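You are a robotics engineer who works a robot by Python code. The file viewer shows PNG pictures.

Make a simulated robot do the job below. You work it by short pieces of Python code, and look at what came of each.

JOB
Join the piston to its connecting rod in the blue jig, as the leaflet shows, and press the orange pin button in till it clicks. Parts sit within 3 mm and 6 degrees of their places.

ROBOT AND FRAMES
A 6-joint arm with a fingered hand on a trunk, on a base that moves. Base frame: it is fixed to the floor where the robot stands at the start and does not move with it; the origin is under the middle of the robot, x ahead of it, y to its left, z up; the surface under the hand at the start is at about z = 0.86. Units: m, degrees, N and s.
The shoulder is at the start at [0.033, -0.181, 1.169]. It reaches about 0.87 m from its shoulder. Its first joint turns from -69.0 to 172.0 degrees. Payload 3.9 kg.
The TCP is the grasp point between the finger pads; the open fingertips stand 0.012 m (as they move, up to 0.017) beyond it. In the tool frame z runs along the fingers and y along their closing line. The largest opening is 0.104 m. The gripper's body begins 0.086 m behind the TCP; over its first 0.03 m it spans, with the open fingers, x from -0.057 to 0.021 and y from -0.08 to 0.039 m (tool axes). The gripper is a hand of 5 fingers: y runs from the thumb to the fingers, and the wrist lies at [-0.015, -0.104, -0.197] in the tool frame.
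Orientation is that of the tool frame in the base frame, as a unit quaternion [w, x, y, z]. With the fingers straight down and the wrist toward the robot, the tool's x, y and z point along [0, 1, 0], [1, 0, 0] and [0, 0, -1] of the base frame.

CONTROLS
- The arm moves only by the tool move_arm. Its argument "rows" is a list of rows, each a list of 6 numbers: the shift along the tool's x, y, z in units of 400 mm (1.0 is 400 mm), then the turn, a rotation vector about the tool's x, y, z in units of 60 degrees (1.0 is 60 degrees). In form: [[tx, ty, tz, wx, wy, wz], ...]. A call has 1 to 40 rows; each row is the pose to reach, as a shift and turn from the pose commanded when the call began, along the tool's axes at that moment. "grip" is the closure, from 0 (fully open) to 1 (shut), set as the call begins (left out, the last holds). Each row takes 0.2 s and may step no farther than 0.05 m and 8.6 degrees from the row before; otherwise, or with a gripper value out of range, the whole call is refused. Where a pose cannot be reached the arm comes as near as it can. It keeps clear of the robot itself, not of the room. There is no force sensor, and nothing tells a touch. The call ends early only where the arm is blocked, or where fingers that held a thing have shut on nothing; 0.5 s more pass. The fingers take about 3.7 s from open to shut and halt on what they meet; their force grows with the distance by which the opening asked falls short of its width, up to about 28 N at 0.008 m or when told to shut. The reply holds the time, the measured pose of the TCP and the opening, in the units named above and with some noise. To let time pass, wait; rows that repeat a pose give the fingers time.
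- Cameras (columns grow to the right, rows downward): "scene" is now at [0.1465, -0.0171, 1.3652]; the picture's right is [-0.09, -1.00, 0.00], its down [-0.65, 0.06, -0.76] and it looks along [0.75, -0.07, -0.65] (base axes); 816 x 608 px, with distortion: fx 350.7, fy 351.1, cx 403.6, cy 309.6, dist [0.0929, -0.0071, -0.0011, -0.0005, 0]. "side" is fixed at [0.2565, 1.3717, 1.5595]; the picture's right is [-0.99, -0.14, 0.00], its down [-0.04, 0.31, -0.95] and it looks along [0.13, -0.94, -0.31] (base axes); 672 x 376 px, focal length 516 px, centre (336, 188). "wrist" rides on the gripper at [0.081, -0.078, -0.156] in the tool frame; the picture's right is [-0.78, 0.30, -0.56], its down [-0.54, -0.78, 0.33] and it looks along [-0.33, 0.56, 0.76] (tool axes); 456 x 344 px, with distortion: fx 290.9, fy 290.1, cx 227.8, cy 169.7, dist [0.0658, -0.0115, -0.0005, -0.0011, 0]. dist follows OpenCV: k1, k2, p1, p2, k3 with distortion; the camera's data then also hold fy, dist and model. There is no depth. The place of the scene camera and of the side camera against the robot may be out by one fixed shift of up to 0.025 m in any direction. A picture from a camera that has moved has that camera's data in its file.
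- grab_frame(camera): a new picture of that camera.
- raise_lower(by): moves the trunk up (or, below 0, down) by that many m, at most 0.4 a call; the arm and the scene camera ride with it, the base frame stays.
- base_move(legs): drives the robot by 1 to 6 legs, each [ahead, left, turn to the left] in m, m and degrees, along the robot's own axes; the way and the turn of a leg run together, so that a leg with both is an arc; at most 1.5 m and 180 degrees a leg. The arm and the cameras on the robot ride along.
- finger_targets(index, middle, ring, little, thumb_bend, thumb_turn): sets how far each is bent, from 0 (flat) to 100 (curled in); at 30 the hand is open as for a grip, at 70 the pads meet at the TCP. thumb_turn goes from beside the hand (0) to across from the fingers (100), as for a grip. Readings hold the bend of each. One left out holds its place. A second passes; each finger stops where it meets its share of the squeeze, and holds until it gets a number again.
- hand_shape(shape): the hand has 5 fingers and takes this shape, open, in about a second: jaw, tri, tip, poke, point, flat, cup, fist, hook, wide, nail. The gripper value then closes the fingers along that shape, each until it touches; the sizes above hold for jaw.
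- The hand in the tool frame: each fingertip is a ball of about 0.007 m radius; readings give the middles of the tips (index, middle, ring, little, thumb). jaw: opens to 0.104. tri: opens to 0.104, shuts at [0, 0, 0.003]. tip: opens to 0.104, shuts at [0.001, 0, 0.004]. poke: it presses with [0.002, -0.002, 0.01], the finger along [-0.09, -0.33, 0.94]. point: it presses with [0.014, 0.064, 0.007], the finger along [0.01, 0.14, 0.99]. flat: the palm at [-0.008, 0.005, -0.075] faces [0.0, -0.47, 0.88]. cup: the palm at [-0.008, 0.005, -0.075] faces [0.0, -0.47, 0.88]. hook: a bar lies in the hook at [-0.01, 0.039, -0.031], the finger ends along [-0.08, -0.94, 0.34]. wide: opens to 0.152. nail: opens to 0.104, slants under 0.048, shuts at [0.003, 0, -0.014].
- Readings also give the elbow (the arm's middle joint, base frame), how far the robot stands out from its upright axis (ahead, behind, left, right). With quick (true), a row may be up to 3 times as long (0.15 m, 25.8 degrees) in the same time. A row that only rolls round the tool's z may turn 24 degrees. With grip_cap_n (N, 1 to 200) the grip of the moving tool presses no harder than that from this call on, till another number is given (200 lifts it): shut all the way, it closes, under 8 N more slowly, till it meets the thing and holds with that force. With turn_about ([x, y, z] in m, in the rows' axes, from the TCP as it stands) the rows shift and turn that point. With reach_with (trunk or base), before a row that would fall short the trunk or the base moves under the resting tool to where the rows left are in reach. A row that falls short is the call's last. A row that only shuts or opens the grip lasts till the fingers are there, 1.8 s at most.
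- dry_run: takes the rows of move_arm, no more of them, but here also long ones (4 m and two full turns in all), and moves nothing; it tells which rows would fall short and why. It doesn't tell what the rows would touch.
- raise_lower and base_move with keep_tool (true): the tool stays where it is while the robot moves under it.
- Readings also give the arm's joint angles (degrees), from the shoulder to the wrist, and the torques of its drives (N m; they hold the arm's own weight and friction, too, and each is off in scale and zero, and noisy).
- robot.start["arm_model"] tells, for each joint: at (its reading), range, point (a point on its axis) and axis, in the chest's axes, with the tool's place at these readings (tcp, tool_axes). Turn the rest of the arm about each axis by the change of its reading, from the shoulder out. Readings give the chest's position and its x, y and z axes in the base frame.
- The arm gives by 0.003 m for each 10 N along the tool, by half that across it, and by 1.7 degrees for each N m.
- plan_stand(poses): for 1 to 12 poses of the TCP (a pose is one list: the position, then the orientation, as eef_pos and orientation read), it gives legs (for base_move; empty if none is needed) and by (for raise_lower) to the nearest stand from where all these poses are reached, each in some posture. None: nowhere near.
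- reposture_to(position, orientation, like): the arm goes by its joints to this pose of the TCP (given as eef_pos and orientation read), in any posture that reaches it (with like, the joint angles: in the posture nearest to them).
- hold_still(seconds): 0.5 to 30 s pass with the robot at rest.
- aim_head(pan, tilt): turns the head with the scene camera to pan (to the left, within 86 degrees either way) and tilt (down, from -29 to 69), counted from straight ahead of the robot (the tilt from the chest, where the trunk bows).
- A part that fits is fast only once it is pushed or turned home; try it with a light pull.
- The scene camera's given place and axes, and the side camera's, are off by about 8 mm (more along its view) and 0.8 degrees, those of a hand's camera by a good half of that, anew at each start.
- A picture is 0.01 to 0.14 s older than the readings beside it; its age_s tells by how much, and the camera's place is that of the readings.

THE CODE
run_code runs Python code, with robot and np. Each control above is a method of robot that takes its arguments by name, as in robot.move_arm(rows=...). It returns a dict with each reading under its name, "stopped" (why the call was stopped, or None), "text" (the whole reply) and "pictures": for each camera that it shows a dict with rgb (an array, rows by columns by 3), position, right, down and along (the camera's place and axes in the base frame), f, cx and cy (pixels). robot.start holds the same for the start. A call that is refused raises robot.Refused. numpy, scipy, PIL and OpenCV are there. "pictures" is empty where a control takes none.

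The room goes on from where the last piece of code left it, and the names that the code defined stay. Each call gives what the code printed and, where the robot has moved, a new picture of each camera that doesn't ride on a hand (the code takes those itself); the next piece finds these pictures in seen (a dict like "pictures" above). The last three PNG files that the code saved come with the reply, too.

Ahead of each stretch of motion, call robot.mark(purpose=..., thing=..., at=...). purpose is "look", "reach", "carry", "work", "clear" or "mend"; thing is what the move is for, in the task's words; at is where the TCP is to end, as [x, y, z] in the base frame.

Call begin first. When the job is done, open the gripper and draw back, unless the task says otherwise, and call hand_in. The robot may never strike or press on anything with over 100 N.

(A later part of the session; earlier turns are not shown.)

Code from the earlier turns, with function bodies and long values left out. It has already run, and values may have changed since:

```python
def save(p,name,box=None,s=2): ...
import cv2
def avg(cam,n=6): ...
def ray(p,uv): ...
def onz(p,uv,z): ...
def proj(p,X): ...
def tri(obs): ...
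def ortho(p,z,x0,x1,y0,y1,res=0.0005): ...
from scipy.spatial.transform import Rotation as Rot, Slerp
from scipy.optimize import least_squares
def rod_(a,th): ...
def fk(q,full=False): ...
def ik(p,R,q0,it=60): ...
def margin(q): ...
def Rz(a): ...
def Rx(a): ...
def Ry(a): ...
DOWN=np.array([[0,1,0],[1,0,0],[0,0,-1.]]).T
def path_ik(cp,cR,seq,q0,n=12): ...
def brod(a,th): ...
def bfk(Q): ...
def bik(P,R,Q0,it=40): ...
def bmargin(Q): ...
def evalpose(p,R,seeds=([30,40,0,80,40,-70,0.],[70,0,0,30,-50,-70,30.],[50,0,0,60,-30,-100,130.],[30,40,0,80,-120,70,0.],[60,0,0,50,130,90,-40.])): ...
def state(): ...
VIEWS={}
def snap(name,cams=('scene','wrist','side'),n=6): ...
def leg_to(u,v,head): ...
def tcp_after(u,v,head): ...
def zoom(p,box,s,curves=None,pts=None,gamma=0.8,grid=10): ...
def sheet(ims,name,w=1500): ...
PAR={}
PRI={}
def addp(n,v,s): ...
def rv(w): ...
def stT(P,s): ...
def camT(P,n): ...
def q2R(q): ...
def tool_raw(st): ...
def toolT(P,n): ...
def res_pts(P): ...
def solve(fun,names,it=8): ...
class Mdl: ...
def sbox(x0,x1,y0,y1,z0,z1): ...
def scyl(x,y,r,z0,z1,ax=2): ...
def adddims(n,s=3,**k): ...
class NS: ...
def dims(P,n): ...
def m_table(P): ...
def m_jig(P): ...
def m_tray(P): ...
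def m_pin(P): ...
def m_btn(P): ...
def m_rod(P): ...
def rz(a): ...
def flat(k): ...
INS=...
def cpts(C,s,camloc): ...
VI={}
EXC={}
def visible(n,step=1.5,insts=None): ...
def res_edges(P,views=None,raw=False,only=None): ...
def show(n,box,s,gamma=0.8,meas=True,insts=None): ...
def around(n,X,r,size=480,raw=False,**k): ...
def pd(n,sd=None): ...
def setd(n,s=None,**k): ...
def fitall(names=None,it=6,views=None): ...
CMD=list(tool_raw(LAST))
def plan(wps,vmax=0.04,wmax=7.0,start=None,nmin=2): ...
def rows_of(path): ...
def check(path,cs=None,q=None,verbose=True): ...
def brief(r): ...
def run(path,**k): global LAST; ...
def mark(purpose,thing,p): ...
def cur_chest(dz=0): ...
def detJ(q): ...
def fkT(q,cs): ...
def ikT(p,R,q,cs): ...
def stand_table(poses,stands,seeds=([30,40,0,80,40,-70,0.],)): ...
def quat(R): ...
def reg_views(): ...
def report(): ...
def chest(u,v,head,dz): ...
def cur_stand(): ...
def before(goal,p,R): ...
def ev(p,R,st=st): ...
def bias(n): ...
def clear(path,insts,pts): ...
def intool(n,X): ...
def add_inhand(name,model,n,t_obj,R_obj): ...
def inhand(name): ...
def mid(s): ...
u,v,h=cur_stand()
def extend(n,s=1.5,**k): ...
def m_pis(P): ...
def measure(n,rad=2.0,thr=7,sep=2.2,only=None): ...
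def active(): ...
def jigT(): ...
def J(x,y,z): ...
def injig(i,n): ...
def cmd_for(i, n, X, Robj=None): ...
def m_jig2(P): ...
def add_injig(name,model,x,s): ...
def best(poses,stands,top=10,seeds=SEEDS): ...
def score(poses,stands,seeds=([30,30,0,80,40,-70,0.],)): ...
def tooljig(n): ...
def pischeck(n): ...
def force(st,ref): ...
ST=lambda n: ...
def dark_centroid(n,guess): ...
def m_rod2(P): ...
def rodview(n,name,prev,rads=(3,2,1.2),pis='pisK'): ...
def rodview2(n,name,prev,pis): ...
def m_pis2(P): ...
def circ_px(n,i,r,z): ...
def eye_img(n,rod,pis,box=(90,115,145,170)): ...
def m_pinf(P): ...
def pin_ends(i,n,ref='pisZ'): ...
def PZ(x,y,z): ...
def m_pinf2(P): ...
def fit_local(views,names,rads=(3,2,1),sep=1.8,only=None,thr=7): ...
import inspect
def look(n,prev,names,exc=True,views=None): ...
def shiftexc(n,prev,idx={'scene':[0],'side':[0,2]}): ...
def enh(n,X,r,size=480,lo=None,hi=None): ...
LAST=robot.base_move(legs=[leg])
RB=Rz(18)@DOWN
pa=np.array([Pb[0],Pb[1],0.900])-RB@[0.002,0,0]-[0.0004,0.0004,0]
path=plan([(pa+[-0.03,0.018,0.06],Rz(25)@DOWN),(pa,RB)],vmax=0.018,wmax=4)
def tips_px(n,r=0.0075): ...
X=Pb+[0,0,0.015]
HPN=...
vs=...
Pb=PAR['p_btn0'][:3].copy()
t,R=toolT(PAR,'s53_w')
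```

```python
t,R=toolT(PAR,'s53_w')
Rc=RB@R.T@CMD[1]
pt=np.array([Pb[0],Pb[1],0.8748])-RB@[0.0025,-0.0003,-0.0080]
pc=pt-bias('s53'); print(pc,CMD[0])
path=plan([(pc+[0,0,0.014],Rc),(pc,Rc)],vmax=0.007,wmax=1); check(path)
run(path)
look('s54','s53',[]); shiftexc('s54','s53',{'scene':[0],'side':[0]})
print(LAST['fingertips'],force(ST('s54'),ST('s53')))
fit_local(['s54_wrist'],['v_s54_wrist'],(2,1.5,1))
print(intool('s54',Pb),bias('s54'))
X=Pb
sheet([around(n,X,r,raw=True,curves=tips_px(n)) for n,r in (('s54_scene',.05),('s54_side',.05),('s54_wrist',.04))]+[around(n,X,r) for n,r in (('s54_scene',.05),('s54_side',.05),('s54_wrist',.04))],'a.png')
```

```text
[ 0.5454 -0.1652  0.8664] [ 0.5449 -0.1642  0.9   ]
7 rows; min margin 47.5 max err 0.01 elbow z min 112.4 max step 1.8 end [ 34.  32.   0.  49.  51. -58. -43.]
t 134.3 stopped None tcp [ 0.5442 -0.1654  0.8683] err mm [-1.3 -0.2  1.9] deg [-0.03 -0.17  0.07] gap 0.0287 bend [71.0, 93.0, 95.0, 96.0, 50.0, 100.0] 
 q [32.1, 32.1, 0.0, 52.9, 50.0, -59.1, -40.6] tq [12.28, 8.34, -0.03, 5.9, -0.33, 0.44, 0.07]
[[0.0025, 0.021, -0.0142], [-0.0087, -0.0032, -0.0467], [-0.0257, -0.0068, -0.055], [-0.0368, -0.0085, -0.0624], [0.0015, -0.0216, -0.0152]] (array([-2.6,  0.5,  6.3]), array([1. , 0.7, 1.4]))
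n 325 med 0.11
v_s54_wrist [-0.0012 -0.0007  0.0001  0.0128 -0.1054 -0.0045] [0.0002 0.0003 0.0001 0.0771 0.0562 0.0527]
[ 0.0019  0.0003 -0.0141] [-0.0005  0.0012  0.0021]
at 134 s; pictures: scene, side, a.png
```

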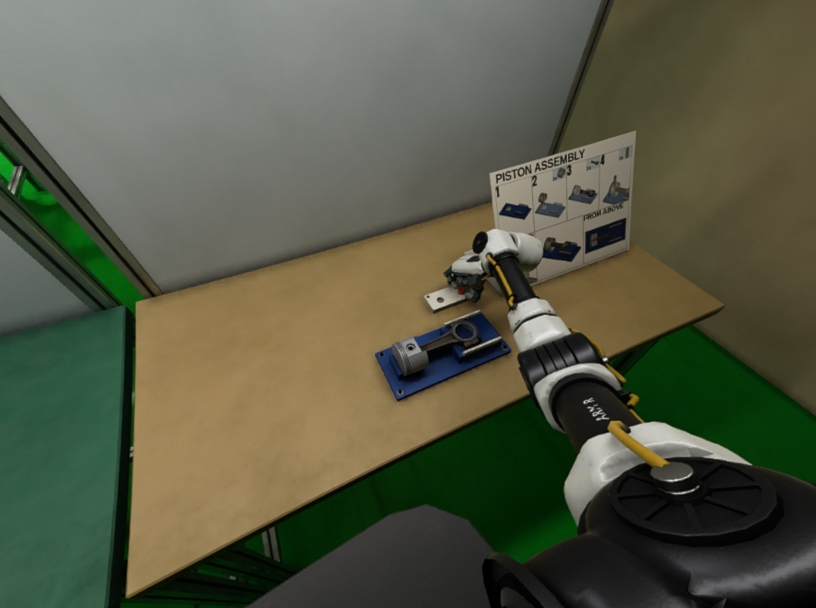

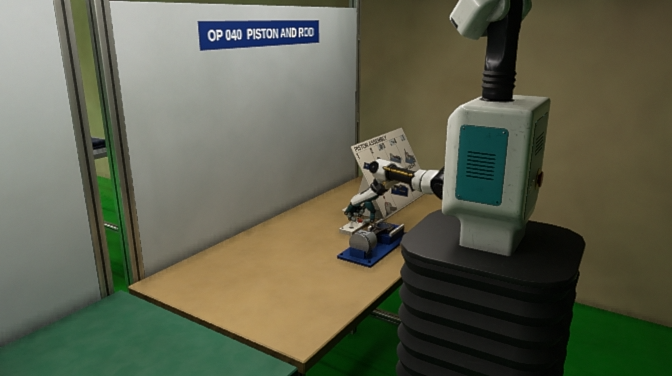

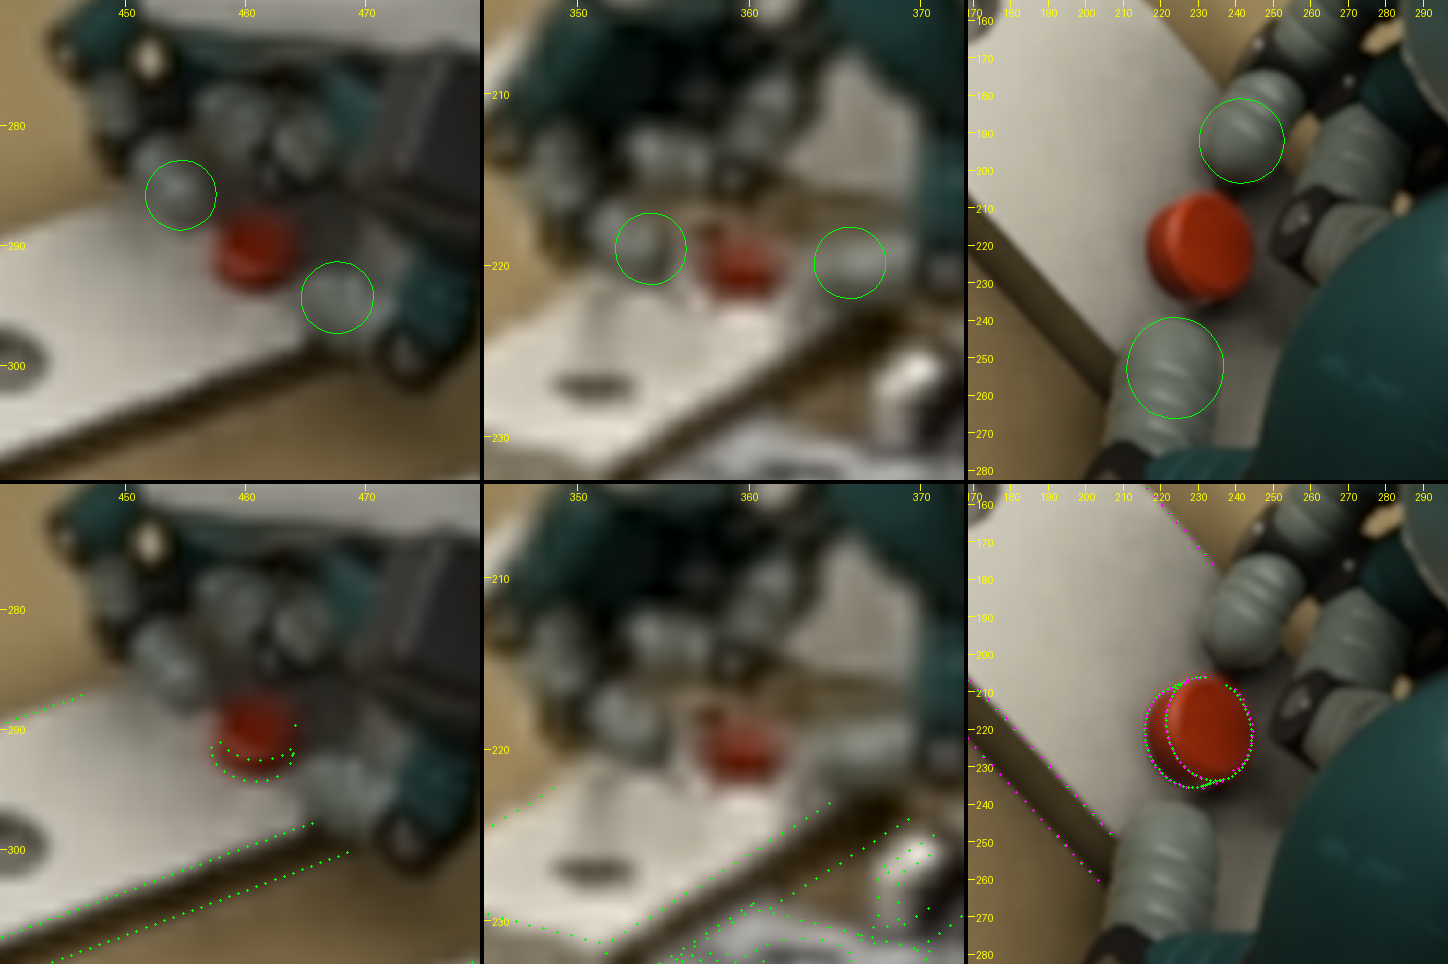

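```python
run([tuple(CMD)],grip=1.0,grip_cap_n=5)
look('s55','s54',[])
print(LAST['fingertips'],force(ST('s55'),ST('s53')))
X=Pb
sheet([around(n,X,r,raw=True) for n,r in (('s55_scene',.05),('s55_side',.05),('s55_wrist',.03))]+[around(n,X,r) for n,r in (('s55_scene',.05),('s55_side',.05),('s55_wrist',.03))],'a.png')
```

```text
t 136.2 stopped None tcp [ 0.5458 -0.1642  0.8694] err mm [0.4 1.  3. ] deg [-0.12 -0.38  0.07] gap 0.0135 bend [73.0, 99.0, 100.0, 100.0, 50.0, 100.0] 
 q [32.1, 32.2, 0.0, 52.9, 50.1, -58.9, -40.7] tq [11.24, 9.0, 0.38, 5.97, -0.45, -0.03, 0.13]
[[0.0033, 0.0127, -0.0142], [-0.0081, -0.0041, -0.056], [-0.0254, -0.0056, -0.063], [-0.036, -0.0068, -0.0675], [0.0033, -0.015, -0.0162]] (array([0.5, 0.2, 4.6]), array([1. , 0.7, 1.4]))
at 136 s; pictures: scene, side, a.png
```

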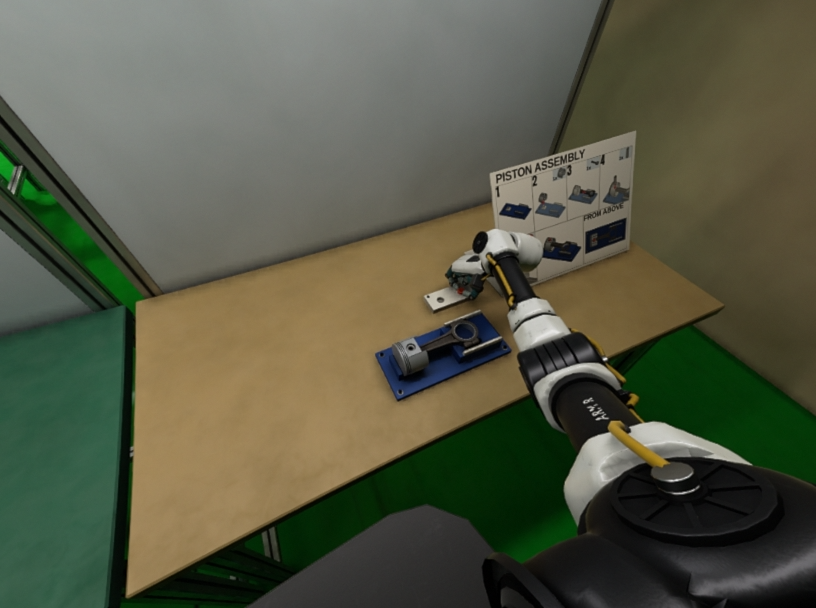

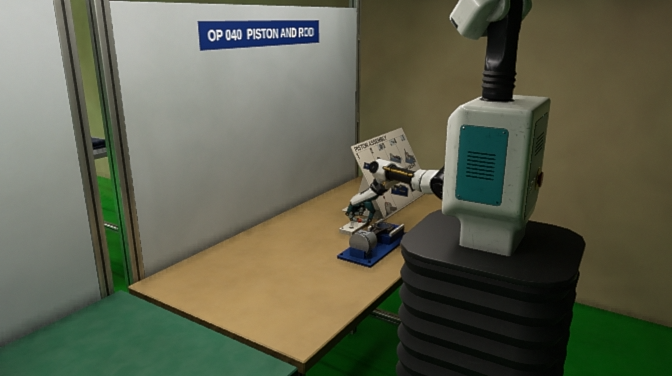

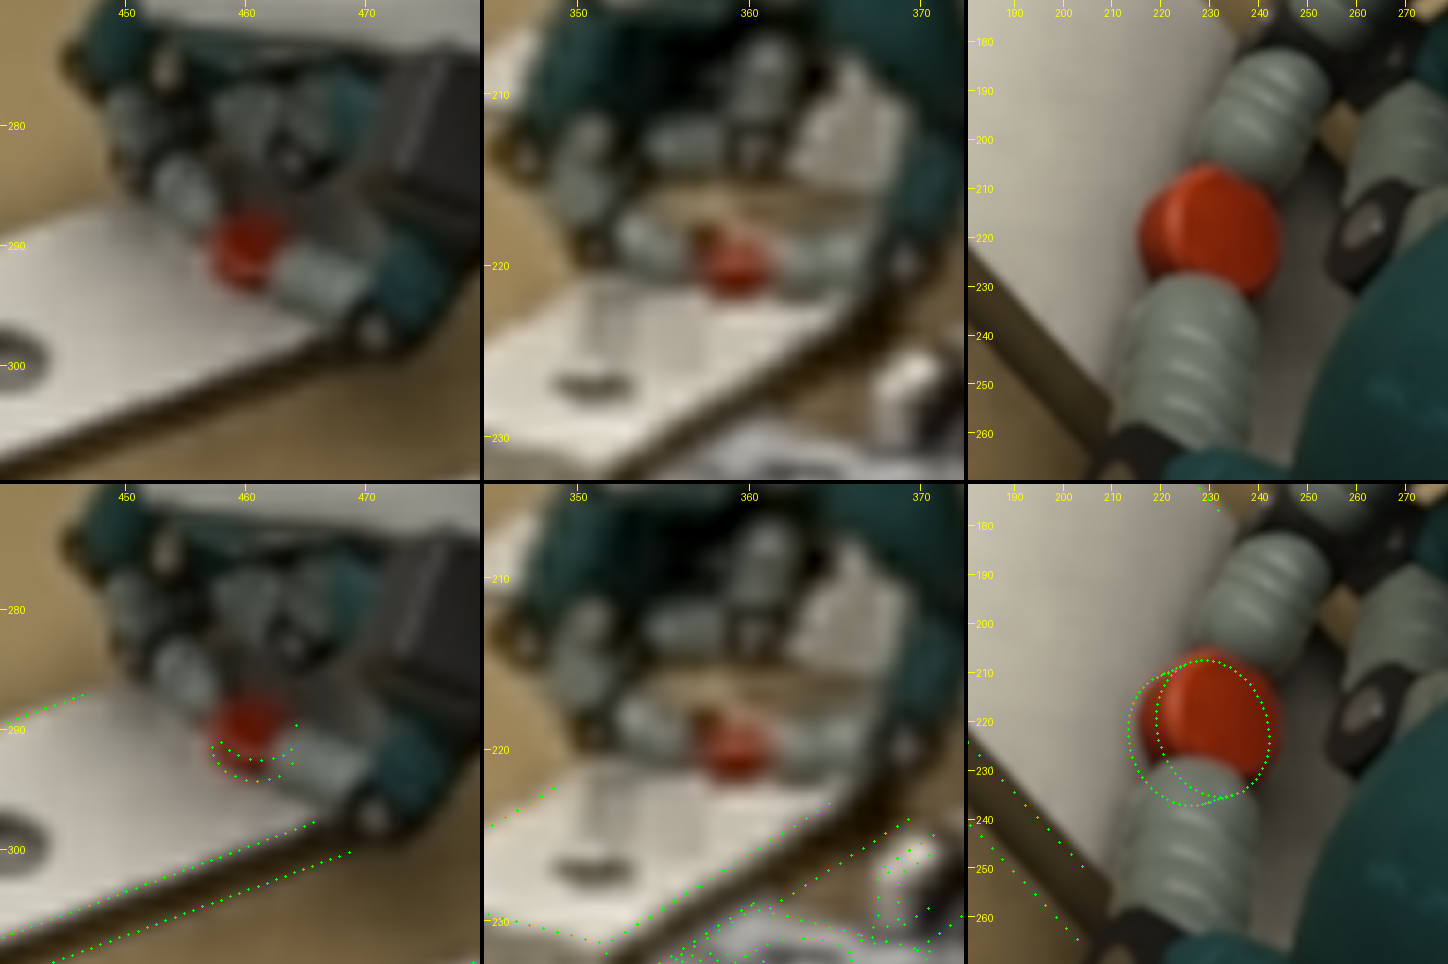

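```python
p0,R0=CMD
mark('carry','orange pin button',PZ(0,0,29.8)-[0,0,0.006])
run([(p0+[0,0,0.003],R0),(p0+[0,0,0.007],R0)])
look('s56','s55',[])
HPB=[(226,203),(229,188),(240,168),(262,130),(300,113),(335,115),(456,200),(456,344),(262,344),(238,310),(197,295),(196,270),(208,255),(210,240),(217,226),(226,224.5),(236,228),(243,238),(243,258),(250,256),(253,234),(251,214),(249,207),(242,213),(236,207)]
for n in('s55','s56'): EXC[n+'_wrist']=[HPB]
shiftexc('s56','s55',{'scene':[0],'side':[0]})
print(LAST['fingertips'],force(ST('s56'),ST('s53')))
X=Pb
sheet([around(n,X,r,raw=True) for n,r in (('s56_scene',.05),('s56_side',.05),('s56_wrist',.03))]+[zoom(VIEWS[n],(205,195,255,245),9.6) for n in ('s54_wrist','s55_wrist','s56_wrist')],'a.png')
```

```text
t 137.1 stopped None tcp [ 0.5442 -0.165   0.8724] err mm [-1.2  0.3 -1. ] deg [0.07 0.04 0.07] gap 0.013 bend [73.0, 99.0, 100.0, 100.0, 50.0, 100.0] 
 q [31.6, 32.5, 0.0, 54.5, 49.9, -59.9, -39.5] tq [13.17, 10.5, 0.71, 7.5, -0.4, 0.34, 0.22]
[[0.0025, 0.0136, -0.0127], [-0.0072, -0.0028, -0.0578], [-0.0254, -0.0062, -0.0639], [-0.0369, -0.0067, -0.0693], [0.0033, -0.015, -0.0162]] (array([0.4, 0.4, 0.3]), array([1. , 0.7, 1.4]))
at 137 s; pictures: scene, side, a.png
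```

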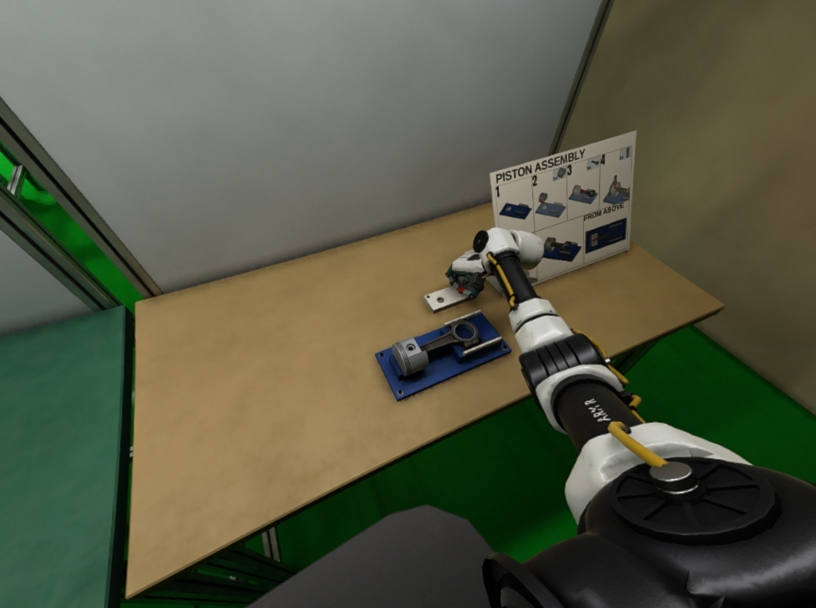

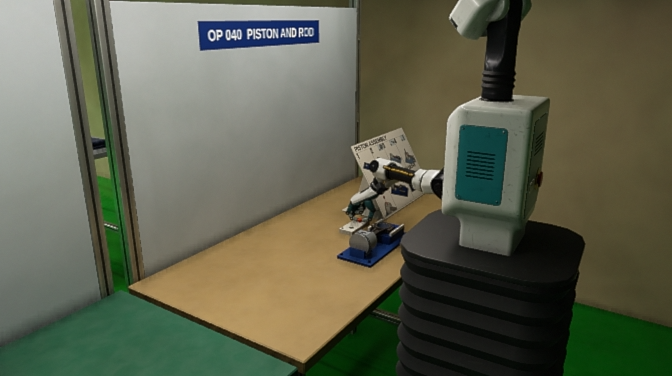

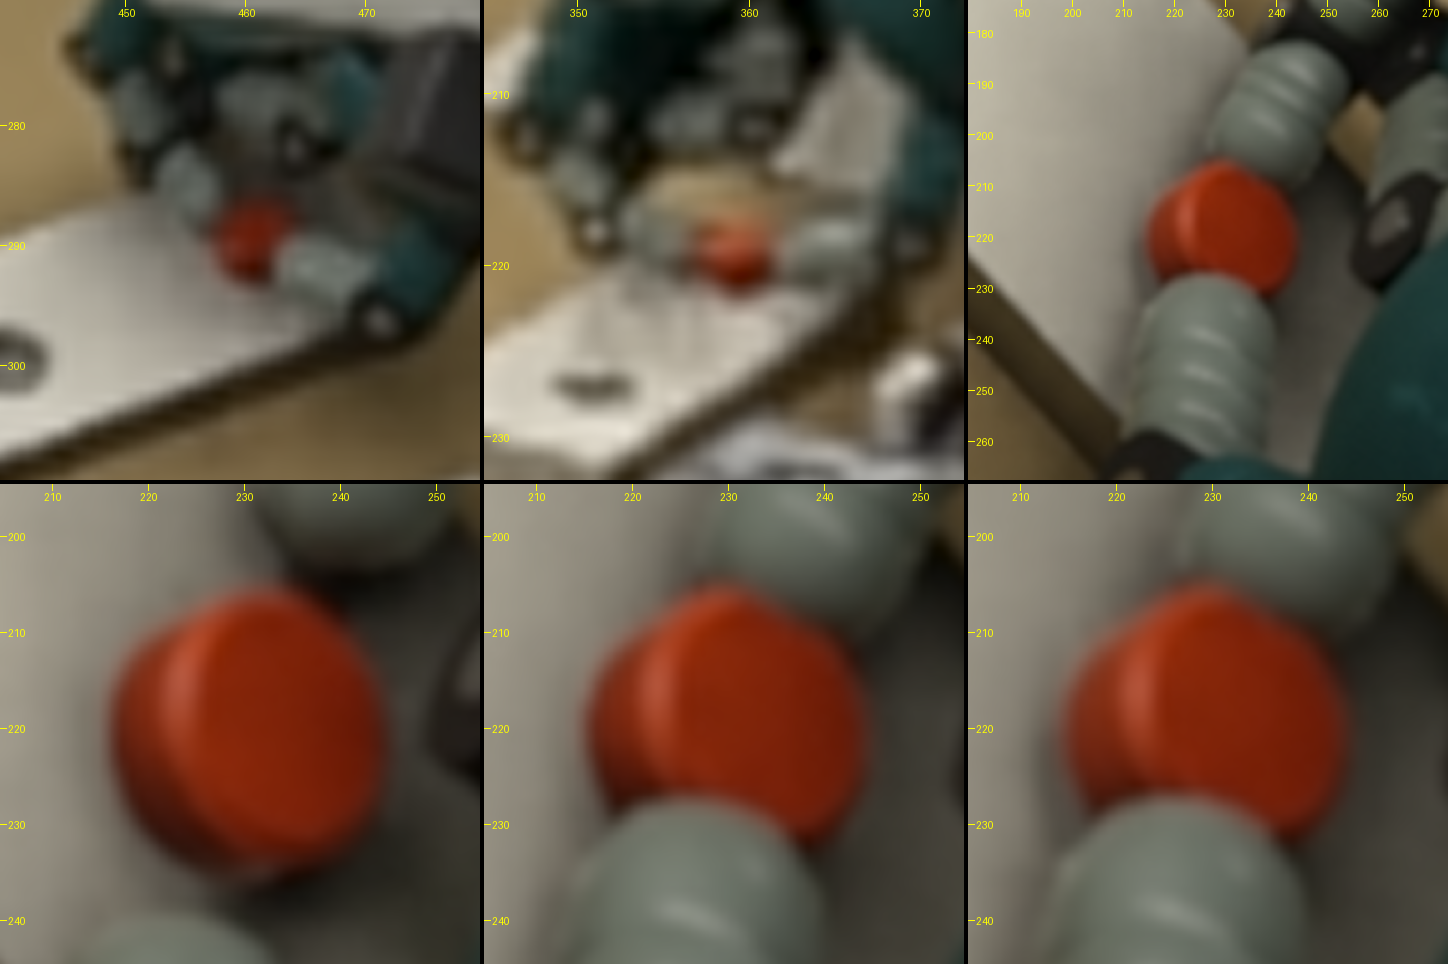

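```python
p0,R0=CMD
run([(p0+[0,0,z],R0) for z in (0.005,0.012,0.020,0.026)])
look('s57','s56',[]); shiftexc('s57','s56',{'scene':[0],'side':[0]})
print(LAST['fingertips'])
t,R=toolT(PAR,'s57_w'); X=t+R@[0.0025,0,-0.008]
sheet([around(n,X,r,raw=True) for n,r in (('s57_scene',.04),('s57_side',.04),('s57_wrist',.04))]+[zoom(VIEWS[n],(205,195,255,245),9.6) for n in ('s55_wrist','s56_wrist','s57_wrist')],'a.png')
```

```text
t 138.2 stopped None tcp [ 0.5453 -0.1652  0.8985] err mm [-0.1  0.  -0.9] deg [-0.08 -0.02  0.07] gap 0.013 bend [73.0, 99.0, 100.0, 100.0, 50.0, 100.0] 
 q [30.3, 34.1, 0.0, 60.5, 49.6, -63.2, -35.5] tq [13.44, 10.31, 0.5, 6.87, -0.33, 0.39, 0.16]
[[0.0025, 0.0136, -0.0127], [-0.0072, -0.0028, -0.0578], [-0.0254, -0.0062, -0.0639], [-0.0369, -0.0067, -0.0693], [0.0033, -0.015, -0.0162]]
at 138 s; pictures: scene, side, a.png
```

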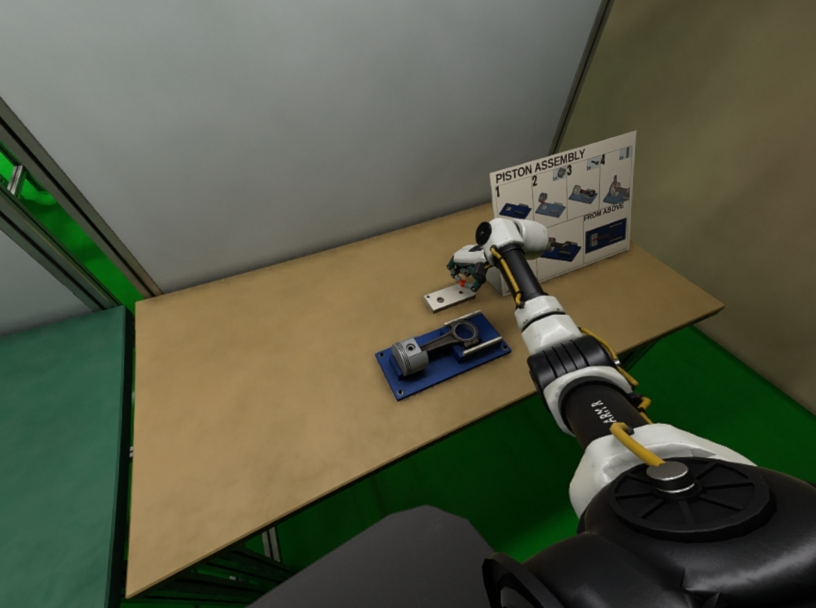

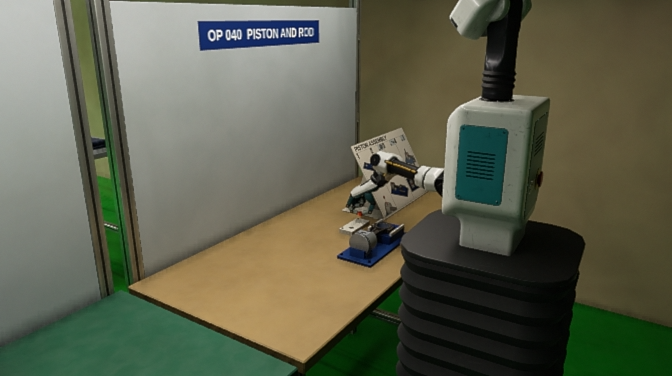

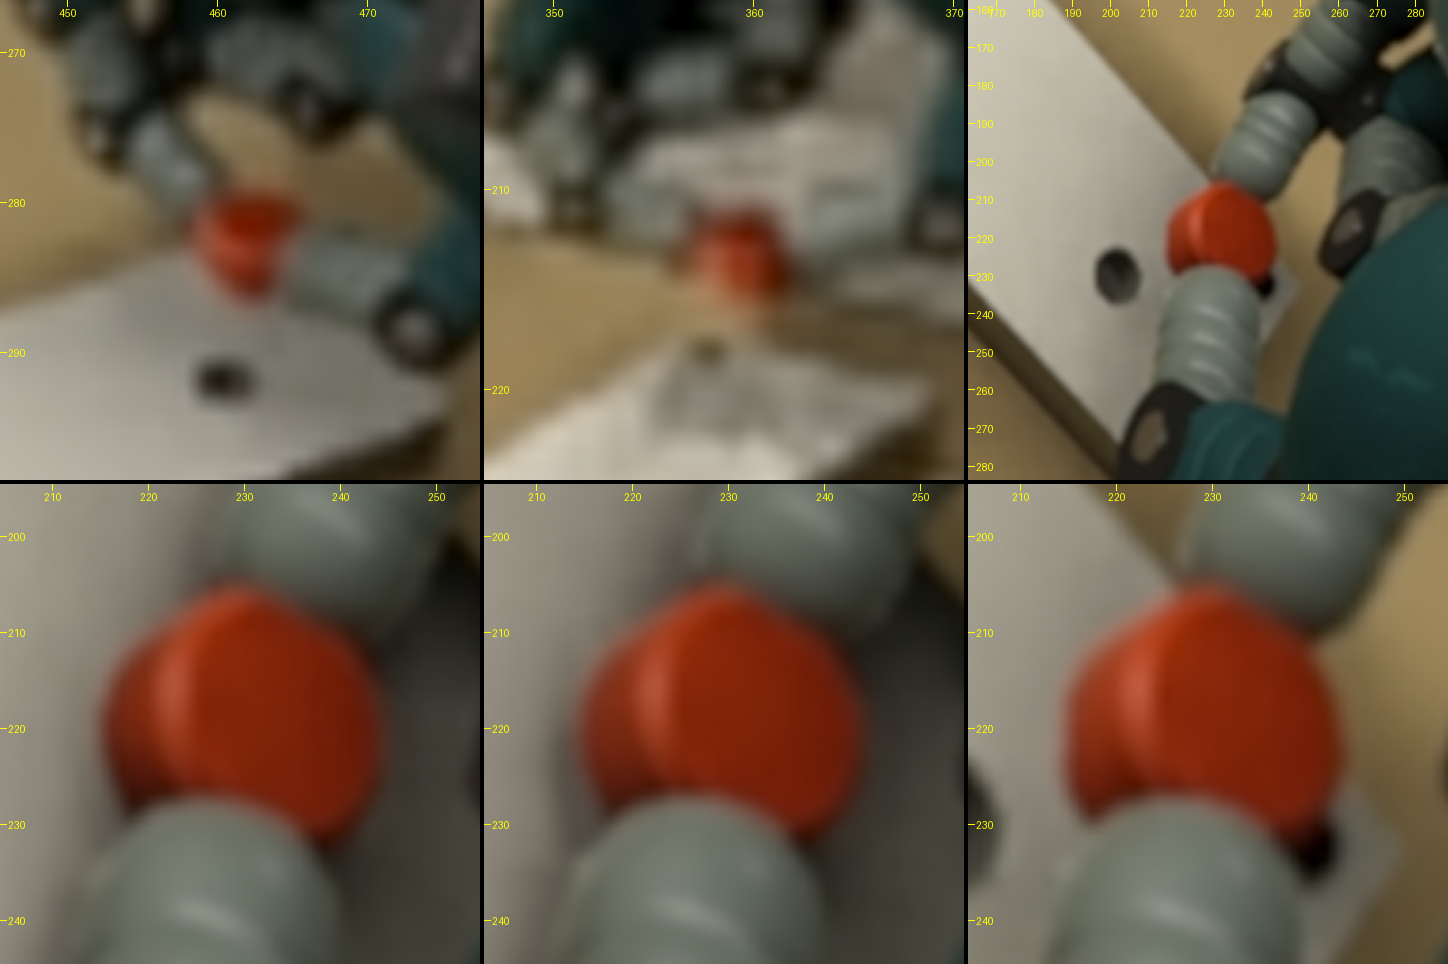

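```python
for n in ('s55','s56','s57'):
    for c in ('wrist','scene','side'):
        if 'btn0' in VI[f'{n}_{c}']: VI[f'{n}_{c}'].remove('btn0')
    fit_local([n+'_wrist',n+'_scene'],[f'v_{n}_wrist',f'v_{n}_scene'],(3,2,1))
def red(n):
    a=VIEWS[n]['flt']; return a[...,0]-(a[...,1]+a[...,2])/2
def outline(n,c,angs,r0=6,r1=20):
    a=VIEWS[n]['flt']; g=(a[...,1]+a[...,2])/2-0.3*a[...,0]; rr=np.arange(r0,r1,0.1); out=[]
    for t in np.radians(angs):
        x=(c[0]+rr*np.cos(t)).astype(np.float32); y=(c[1]+rr*np.sin(t)).astype(np.float32)
        pr=cv2.remap(g,x[None],y[None],cv2.INTER_CUBIC)[0]; from scipy.ndimage import gaussian_filter1d
        d=gaussian_filter1d(pr,4,order=1); out.append(rr[d.argmax()])
    return np.array(out)
angs=np.r_[145:275:10,315:405:10]
for n in ('s54','s55','s56','s57'): print(n,outline(n+'_wrist',(229.5,220),angs).round(1))
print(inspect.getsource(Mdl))
sheet([enh('s57_wrist',X+[0,0,0.003],0.014,size=600),enh('s57_scene',X,0.02,size=440),enh('s57_side',X,0.02,size=440)],'a.png')
```

```text
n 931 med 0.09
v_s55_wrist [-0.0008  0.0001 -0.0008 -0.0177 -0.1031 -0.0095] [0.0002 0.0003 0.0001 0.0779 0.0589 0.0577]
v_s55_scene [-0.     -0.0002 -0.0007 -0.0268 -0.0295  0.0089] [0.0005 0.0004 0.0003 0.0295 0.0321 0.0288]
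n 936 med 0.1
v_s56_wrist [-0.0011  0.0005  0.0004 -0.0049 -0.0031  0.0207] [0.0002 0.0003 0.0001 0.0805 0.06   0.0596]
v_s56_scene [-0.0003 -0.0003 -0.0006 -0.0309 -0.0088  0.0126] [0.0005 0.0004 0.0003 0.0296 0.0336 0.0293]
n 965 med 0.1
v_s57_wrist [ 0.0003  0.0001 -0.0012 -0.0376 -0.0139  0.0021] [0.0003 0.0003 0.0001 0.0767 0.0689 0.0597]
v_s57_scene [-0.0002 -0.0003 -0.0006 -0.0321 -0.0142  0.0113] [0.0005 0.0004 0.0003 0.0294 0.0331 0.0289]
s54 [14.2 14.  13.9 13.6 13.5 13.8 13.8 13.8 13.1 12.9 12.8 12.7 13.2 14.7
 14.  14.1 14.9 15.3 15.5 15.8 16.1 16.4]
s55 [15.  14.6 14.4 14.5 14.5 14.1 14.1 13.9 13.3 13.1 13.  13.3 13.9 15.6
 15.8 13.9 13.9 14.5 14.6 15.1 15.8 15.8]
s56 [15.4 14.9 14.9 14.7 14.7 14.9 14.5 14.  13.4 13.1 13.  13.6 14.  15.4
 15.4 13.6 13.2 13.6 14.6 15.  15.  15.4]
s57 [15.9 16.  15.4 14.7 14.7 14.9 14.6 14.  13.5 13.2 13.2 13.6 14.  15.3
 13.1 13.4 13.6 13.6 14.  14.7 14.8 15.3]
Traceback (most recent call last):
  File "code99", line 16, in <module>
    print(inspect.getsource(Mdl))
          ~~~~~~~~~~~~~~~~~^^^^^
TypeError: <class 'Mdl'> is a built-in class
at 138 s; pictures: none, as the robot has not moved
```

```python
RH=Rz(22)@DOWN
ph=PZ(0,0,29.8)+[0,0,0.016]-RH@[0.0025,-0.001,0]-[0.0004,0,0]
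p0,R0=CMD
path=plan([(p0+[-0.012,0.025,0.045],R0),(ph+[0.035,-0.05,0.012],RH),(ph,RH)],vmax=0.022,wmax=3); o=check(path)
print(clear(path,['jig','rodZ','pisZ'],[[0.003,0,-0.005],[0.003,-0.04,-0.015],[0.003,0.03,-0.018],[-0.04,0,-0.04]]))
run(path)
look('s58','s57',[],exc=False); EXC['s58_wrist']=[HPB]
print(LAST['fingertips'],outline('s58_wrist',(229.5,220),angs).round(1))
X=PZ(0,0,45)
sheet([around(n,X,r,raw=True) for n,r in (('s58_scene',.05),('s58_side',.05),('s58_wrist',.04))]+[show('s58_scene',(360,250,520,410),3),show('s58_side',(330,170,430,270),4.8),zoom(VIEWS['s58_wrist'],(205,195,255,245),9.6)],'a.png')
```

```text
15 rows; min margin 22.4 max err 0.01 elbow z min 103.5 max step 7.0 end [ -0.  21.   0. 122.  29. -82.  -6.]
[44. 41. 37. 38. 43. 46. 41. 43. 45. 34. 25. 22. 18. 11.  7.]
t 142.2 stopped None tcp [0.4087 0.0481 0.9573] err mm [-1.4  1.   0.4] deg [ 0.19  0.17 -0.12] gap 0.0139 bend [74.0, 99.0, 100.0, 100.0, 50.0, 100.0] 
 q [0.4, 20.2, 0.0, 122.0, 27.7, -83.5, -6.0] tq [8.07, 4.41, 0.76, 7.01, -0.69, 0.54, 0.14]
[[0.0033, 0.0141, -0.0137], [-0.0072, -0.0028, -0.0578], [-0.025, -0.0046, -0.064], [-0.0369, -0.0067, -0.0693], [0.0033, -0.015, -0.0162]] [15.7 15.5 16.2 17.6 14.5 14.5 14.2 14.  13.8 13.3 13.3 13.8 16.9 14.1
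 14.  13.9 14.  14.2 14.5 14.9 14.9 15.3]
at 142 s; pictures: scene, side, a.png
```

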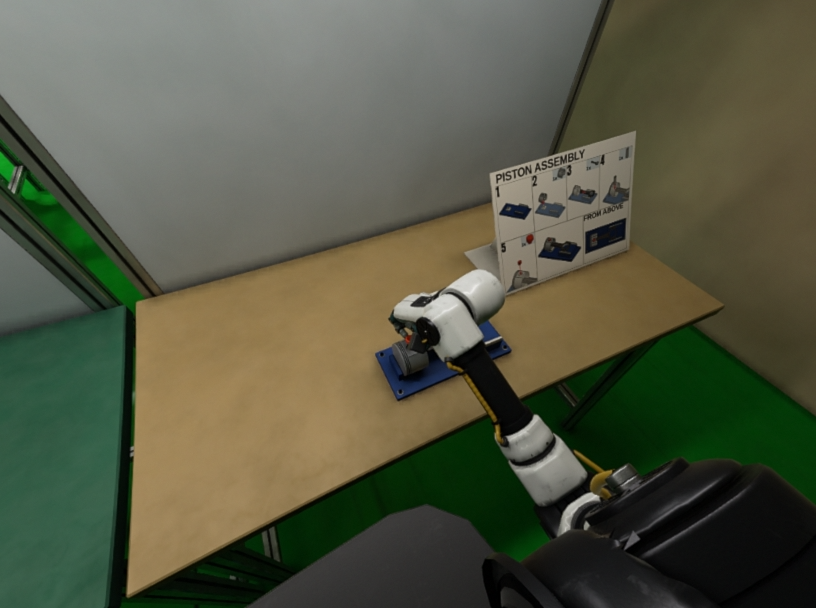

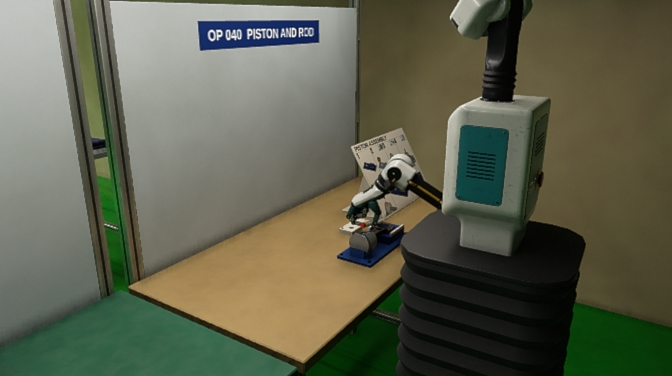

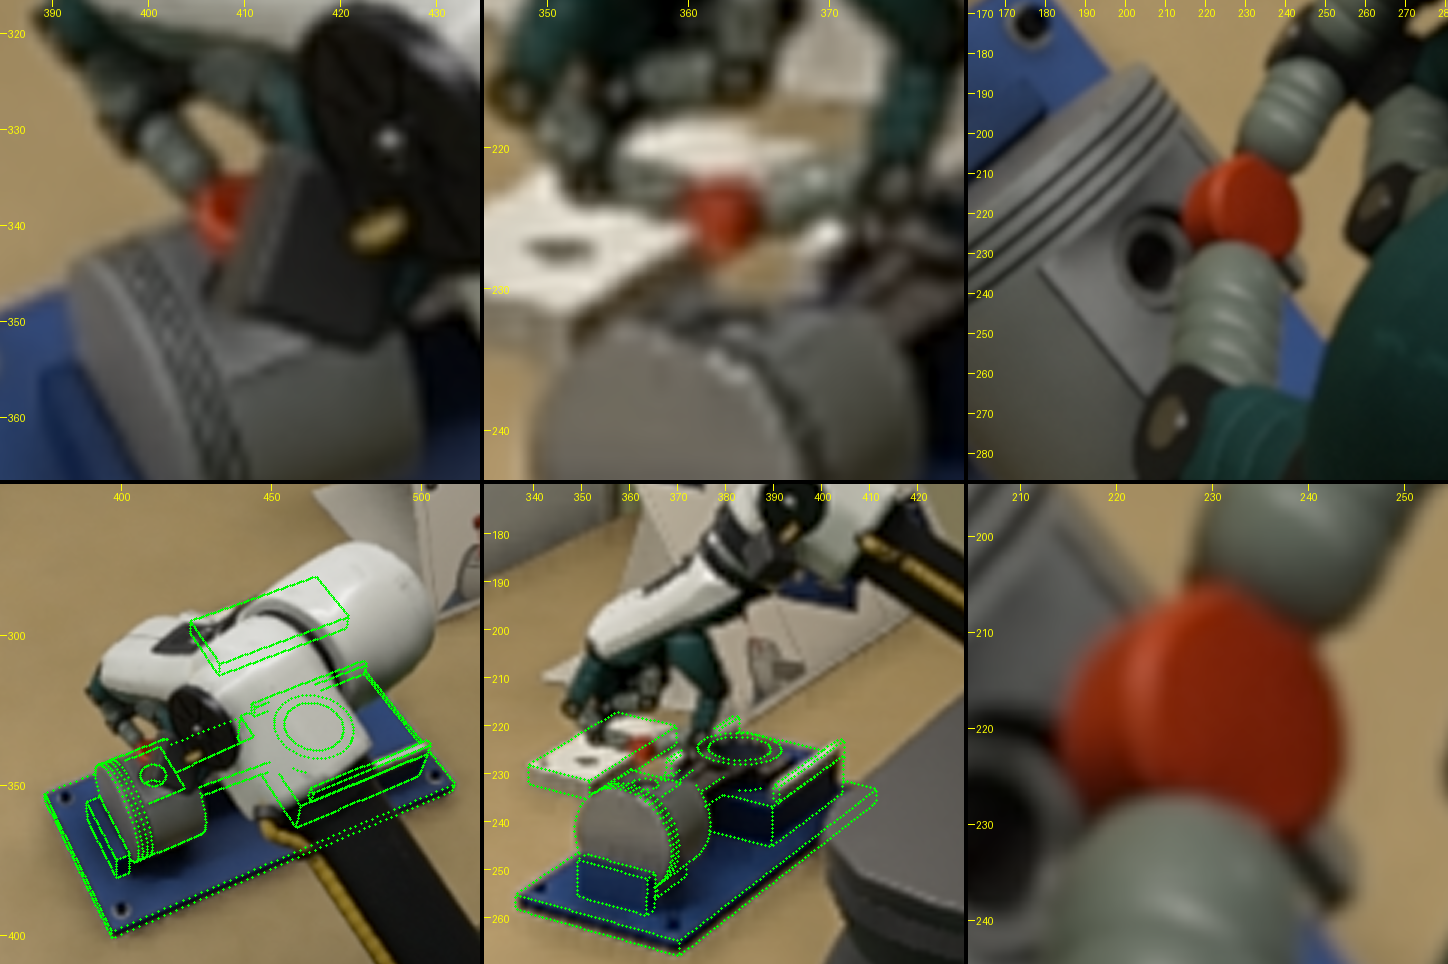

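```python
BTNP=[(211,222),(215,210),(228,202),(242,208),(246,225),(240,235),(216,232)]
EXC['s58_wrist']=[HPB,BTNP]
EXC['s58_scene']=[[(386,318),(396,297),(440,283),(480,265),(508,290),(502,312),(484,326),(487,348),(535,415),(600,470),(816,470),(816,608),(480,608),(530,510),(490,440),(460,376),(444,370),(434,352),(423,355),(407,350),(404,341),(396,337)]]
EXC['s58_side']=[[(344,218),(352,196),(390,150),(420,155),(450,200),(440,215),(405,195),(382,205),(380,222),(374,228),(365,230),(360,230),(350,225)],[(400,235),(440,205),(600,240),(600,376),(398,376)]]
fit_local(['s58_wrist','s58_scene'],['v_s58_wrist','v_s58_scene'],(3,2,1))
print(intool('s58',PZ(0,0,29.8)),bias('s58'))
from scipy.ndimage import gaussian_filter1d, gaussian_filter
from scipy.spatial import ConvexHull
def sil(cam,t,R,d,c,angs,stem=True):
    r,H,ct,cb,rs,Ls,cs=d; a=np.linspace(0,2*np.pi,72,endpoint=False); U=np.c_[np.cos(np.radians(angs)),np.sin(np.radians(angs))]; out=np.zeros(len(angs))
    parts=[[(r-ct,0),(r,-ct),(r,-H+cb),(r-cb,-H)]]+([[(rs,0),(rs,-H-Ls+cs),(rs-cs,-H-Ls)]] if stem else [])
    for prt in parts:
        P=np.concatenate([np.c_[q*np.cos(a),q*np.sin(a),np.full(72,z)] for q,z in prt]); uv=proj(cam,t+P@R.T/1e3)-c; E=ConvexHull(uv).equations
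        den=U@E[:,:2].T; s=np.where(den>1e-6,-E[:,2]/np.maximum(den,1e-6),1e3).min(1); out=np.maximum(out,s)
    return out
def edge_r(n,c,angs,r0,w=1.8):
    a=VIEWS[n]['flt']; out=[]
    for t,r in zip(np.radians(angs),r0):
        rr=np.arange(r-4,r+4.01,0.1); pr=cv2.remap(a,(c[0]+rr*np.cos(t)).astype(np.float32)[None],(c[1]+rr*np.sin(t)).astype(np.float32)[None],cv2.INTER_CUBIC)[0]
        g=gaussian_filter1d(pr,4,axis=0,order=1); dc=pr[58:64].mean(0)-pr[17:23].mean(0); d=g@dc/np.linalg.norm(dc); d[abs(rr-r)>w]=-9; out.append(rr[d.argmax()])
    return np.array(out)
OB={'s53_wrist':((206,230),np.r_[90:400:10]),'s54_wrist':((231,220.5),np.r_[0:360:10]),'s57_wrist':((229.5,220),np.r_[150:275:8,320:400:8]),'s58_wrist':((229.5,220),np.r_[155:275:8,320:400:8])}
def poses(x):
    o={}
    for n in OB:
        if n<'s55': o[n]=(np.array([x[7],x[8],0.8748+x[1]/1e3]),np.eye(3),False)
        else:
            t,R=toolT(PAR,n); o[n]=(t+R@x[9:12]/1e3,R@rv([x[12],x[13],0])@DOWN.T,True)
    return o
x0=np.array([8.8,8,0.8,0.8,4.8,8,1,Pb[0],Pb[1],2.5,0.3,-14,0,0]); sd=np.array([.4,.7,.5,.6,.3,1.5,.5,.001,.001,1.5,1.5,.6,8,8]); x=x0.copy()
for it in range(3):
    ps=poses(x); M={n:edge_r(n,c,a,sil(camT(PAR,n),*ps[n][:2],x[:7],c,a,ps[n][2])) for n,(c,a) in OB.items()}
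    def f(x):
        ps=poses(x); return np.r_[np.concatenate([(sil(camT(PAR,n),*ps[n][:2],x[:7],c,a,ps[n][2])-M[n])/0.3 for n,(c,a) in OB.items()]),(x-x0)/sd]
    o=least_squares(f,x,x_scale=sd,loss='soft_l1'); x=o.x
print(x.round(4),np.sqrt(np.diag(np.linalg.inv(o.jac.T@o.jac))).round(3)); XB=x.copy()
ps=poses(x); ims=[]; A=np.r_[0:361:5]
for n,(c,a) in OB.items():
    s=sil(camT(PAR,n),*ps[n][:2],x[:7],c,A,ps[n][2]); u=lambda a:np.c_[np.cos(np.radians(a)),np.sin(np.radians(a))]
    ims.append(zoom(VIEWS[n],(int(c[0])-20,int(c[1])-20,int(c[0])+20,int(c[1])+20),9,curves=[c+u(A)*s[:,None]],pts=c+u(a)*M[n][:,None]))
for n in ('s57_scene','s57_side','s58_scene','s58_side'):
    t,R,_=ps[n[:4]+'wrist']; c=proj(camT(PAR,n),t-[0,0,0.004])[0]; s=sil(camT(PAR,n),t,R,x[:7],c,A)
    ims.append(around(n,t-[0,0,0.007],0.022,size=360,raw=True,curves=[c+u(A)*s[:,None]]))
ims.append(show('s58_wrist',(110,150,270,320),3.5))
sheet(ims,'a.png')
```

```text
n 682 med 0.1
v_s58_wrist [ 0.0002 -0.0002  0.0001  0.0062  0.0147 -0.0396] [0.0002 0.0002 0.0003 0.0583 0.0436 0.0473]
v_s58_scene [-0.0002 -0.0003 -0.0006 -0.0372 -0.0151  0.0103] [0.0005 0.0005 0.0004 0.0314 0.0335 0.0319]
[ 0.0001 -0.0012  0.0173] [-0.0003  0.0022  0.0013]
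[  8.6057   8.3639   0.066    0.7981   4.8749   6.7965   1.1065   0.5445
  -0.1622   2.684    0.6217 -14.4383   5.2734  -2.194 ] [0.073 0.615 0.673 0.426 0.3   0.87  0.505 0.    0.    0.368 0.453 0.677
 2.315 1.777]
Traceback (most recent call last):
  File "code101", line 40, in <module>
    ims.append(zoom(VIEWS[n],(int(c[0])-20,int(c[1])-20,int(c[0])+20,int(c[1])+20),9,curves=[c+u(A)*s[:,None]],pts=c+u(a)*M[n][:,None]))
               ~~~~^^^^^^^^^^^^^^^^^^^^^^^^^^^^^^^^^^^^^^^^^^^^^^^^^^^^^^^^^^^^^^^^^^^^^^^^^^^^^^^^^^^^^^^^^^^^^^^^^^^^^^^^^^^^^^^^^^^^
  File "code8", line 15, in zoom
    for pp,col in (pts or []):
                   ^^^^^^^^^
ValueError: The truth value of an array with more than one element is ambiguous. Use a.any() or a.all()
at 142 s; pictures: none, as the robot has not moved
```

```python
u=lambda a:np.c_[np.cos(np.radians(a)),np.sin(np.radians(a))]
ims=[]
for n,(c,a) in OB.items():
    s=sil(camT(PAR,n),*ps[n][:2],x[:7],c,A,ps[n][2])
    ims.append(zoom(VIEWS[n],(int(c[0])-20,int(c[1])-20,int(c[0])+20,int(c[1])+20),9,curves=[c+u(A)*s[:,None]],pts=[(c+u(a)*M[n][:,None],(255,0,255))]))
for n in ('s57_scene','s57_side','s58_scene','s58_side'):
    t,R,_=ps[n[:4]+'wrist']; c=proj(camT(PAR,n),t-[0,0,0.004])[0]; s=sil(camT(PAR,n),t,R,x[:7],c,A)
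    ims.append(around(n,t-[0,0,0.007],0.022,size=360,raw=True,curves=[c+u(A)*s[:,None]]))
ims.append(show('s58_wrist',(110,150,270,320),3.5))
ims.append(around('s58_wrist',PZ(0,0,28),0.016,size=595,raw=True,curves=[circ_px('s58_wrist','pisZ',5.3,26.1),circ_px('s58_wrist','pisZ',10,29.8)]))
sheet(ims,'a.png')
t,R,_=ps['s58_wrist']; tj,Rj=INS['pisZ'][1](PAR,0)
for dz in (0,8,15): print(dz,((t-R[:,2]*dz/1e3-tj)@Rj*1e3).round(2))
```

```text
0 [ 0.98  3.08 61.52]
8 [ 0.34  2.51 53.57]
15 [-0.21  2.02 46.61]
at 142 s; pictures: a.png
```

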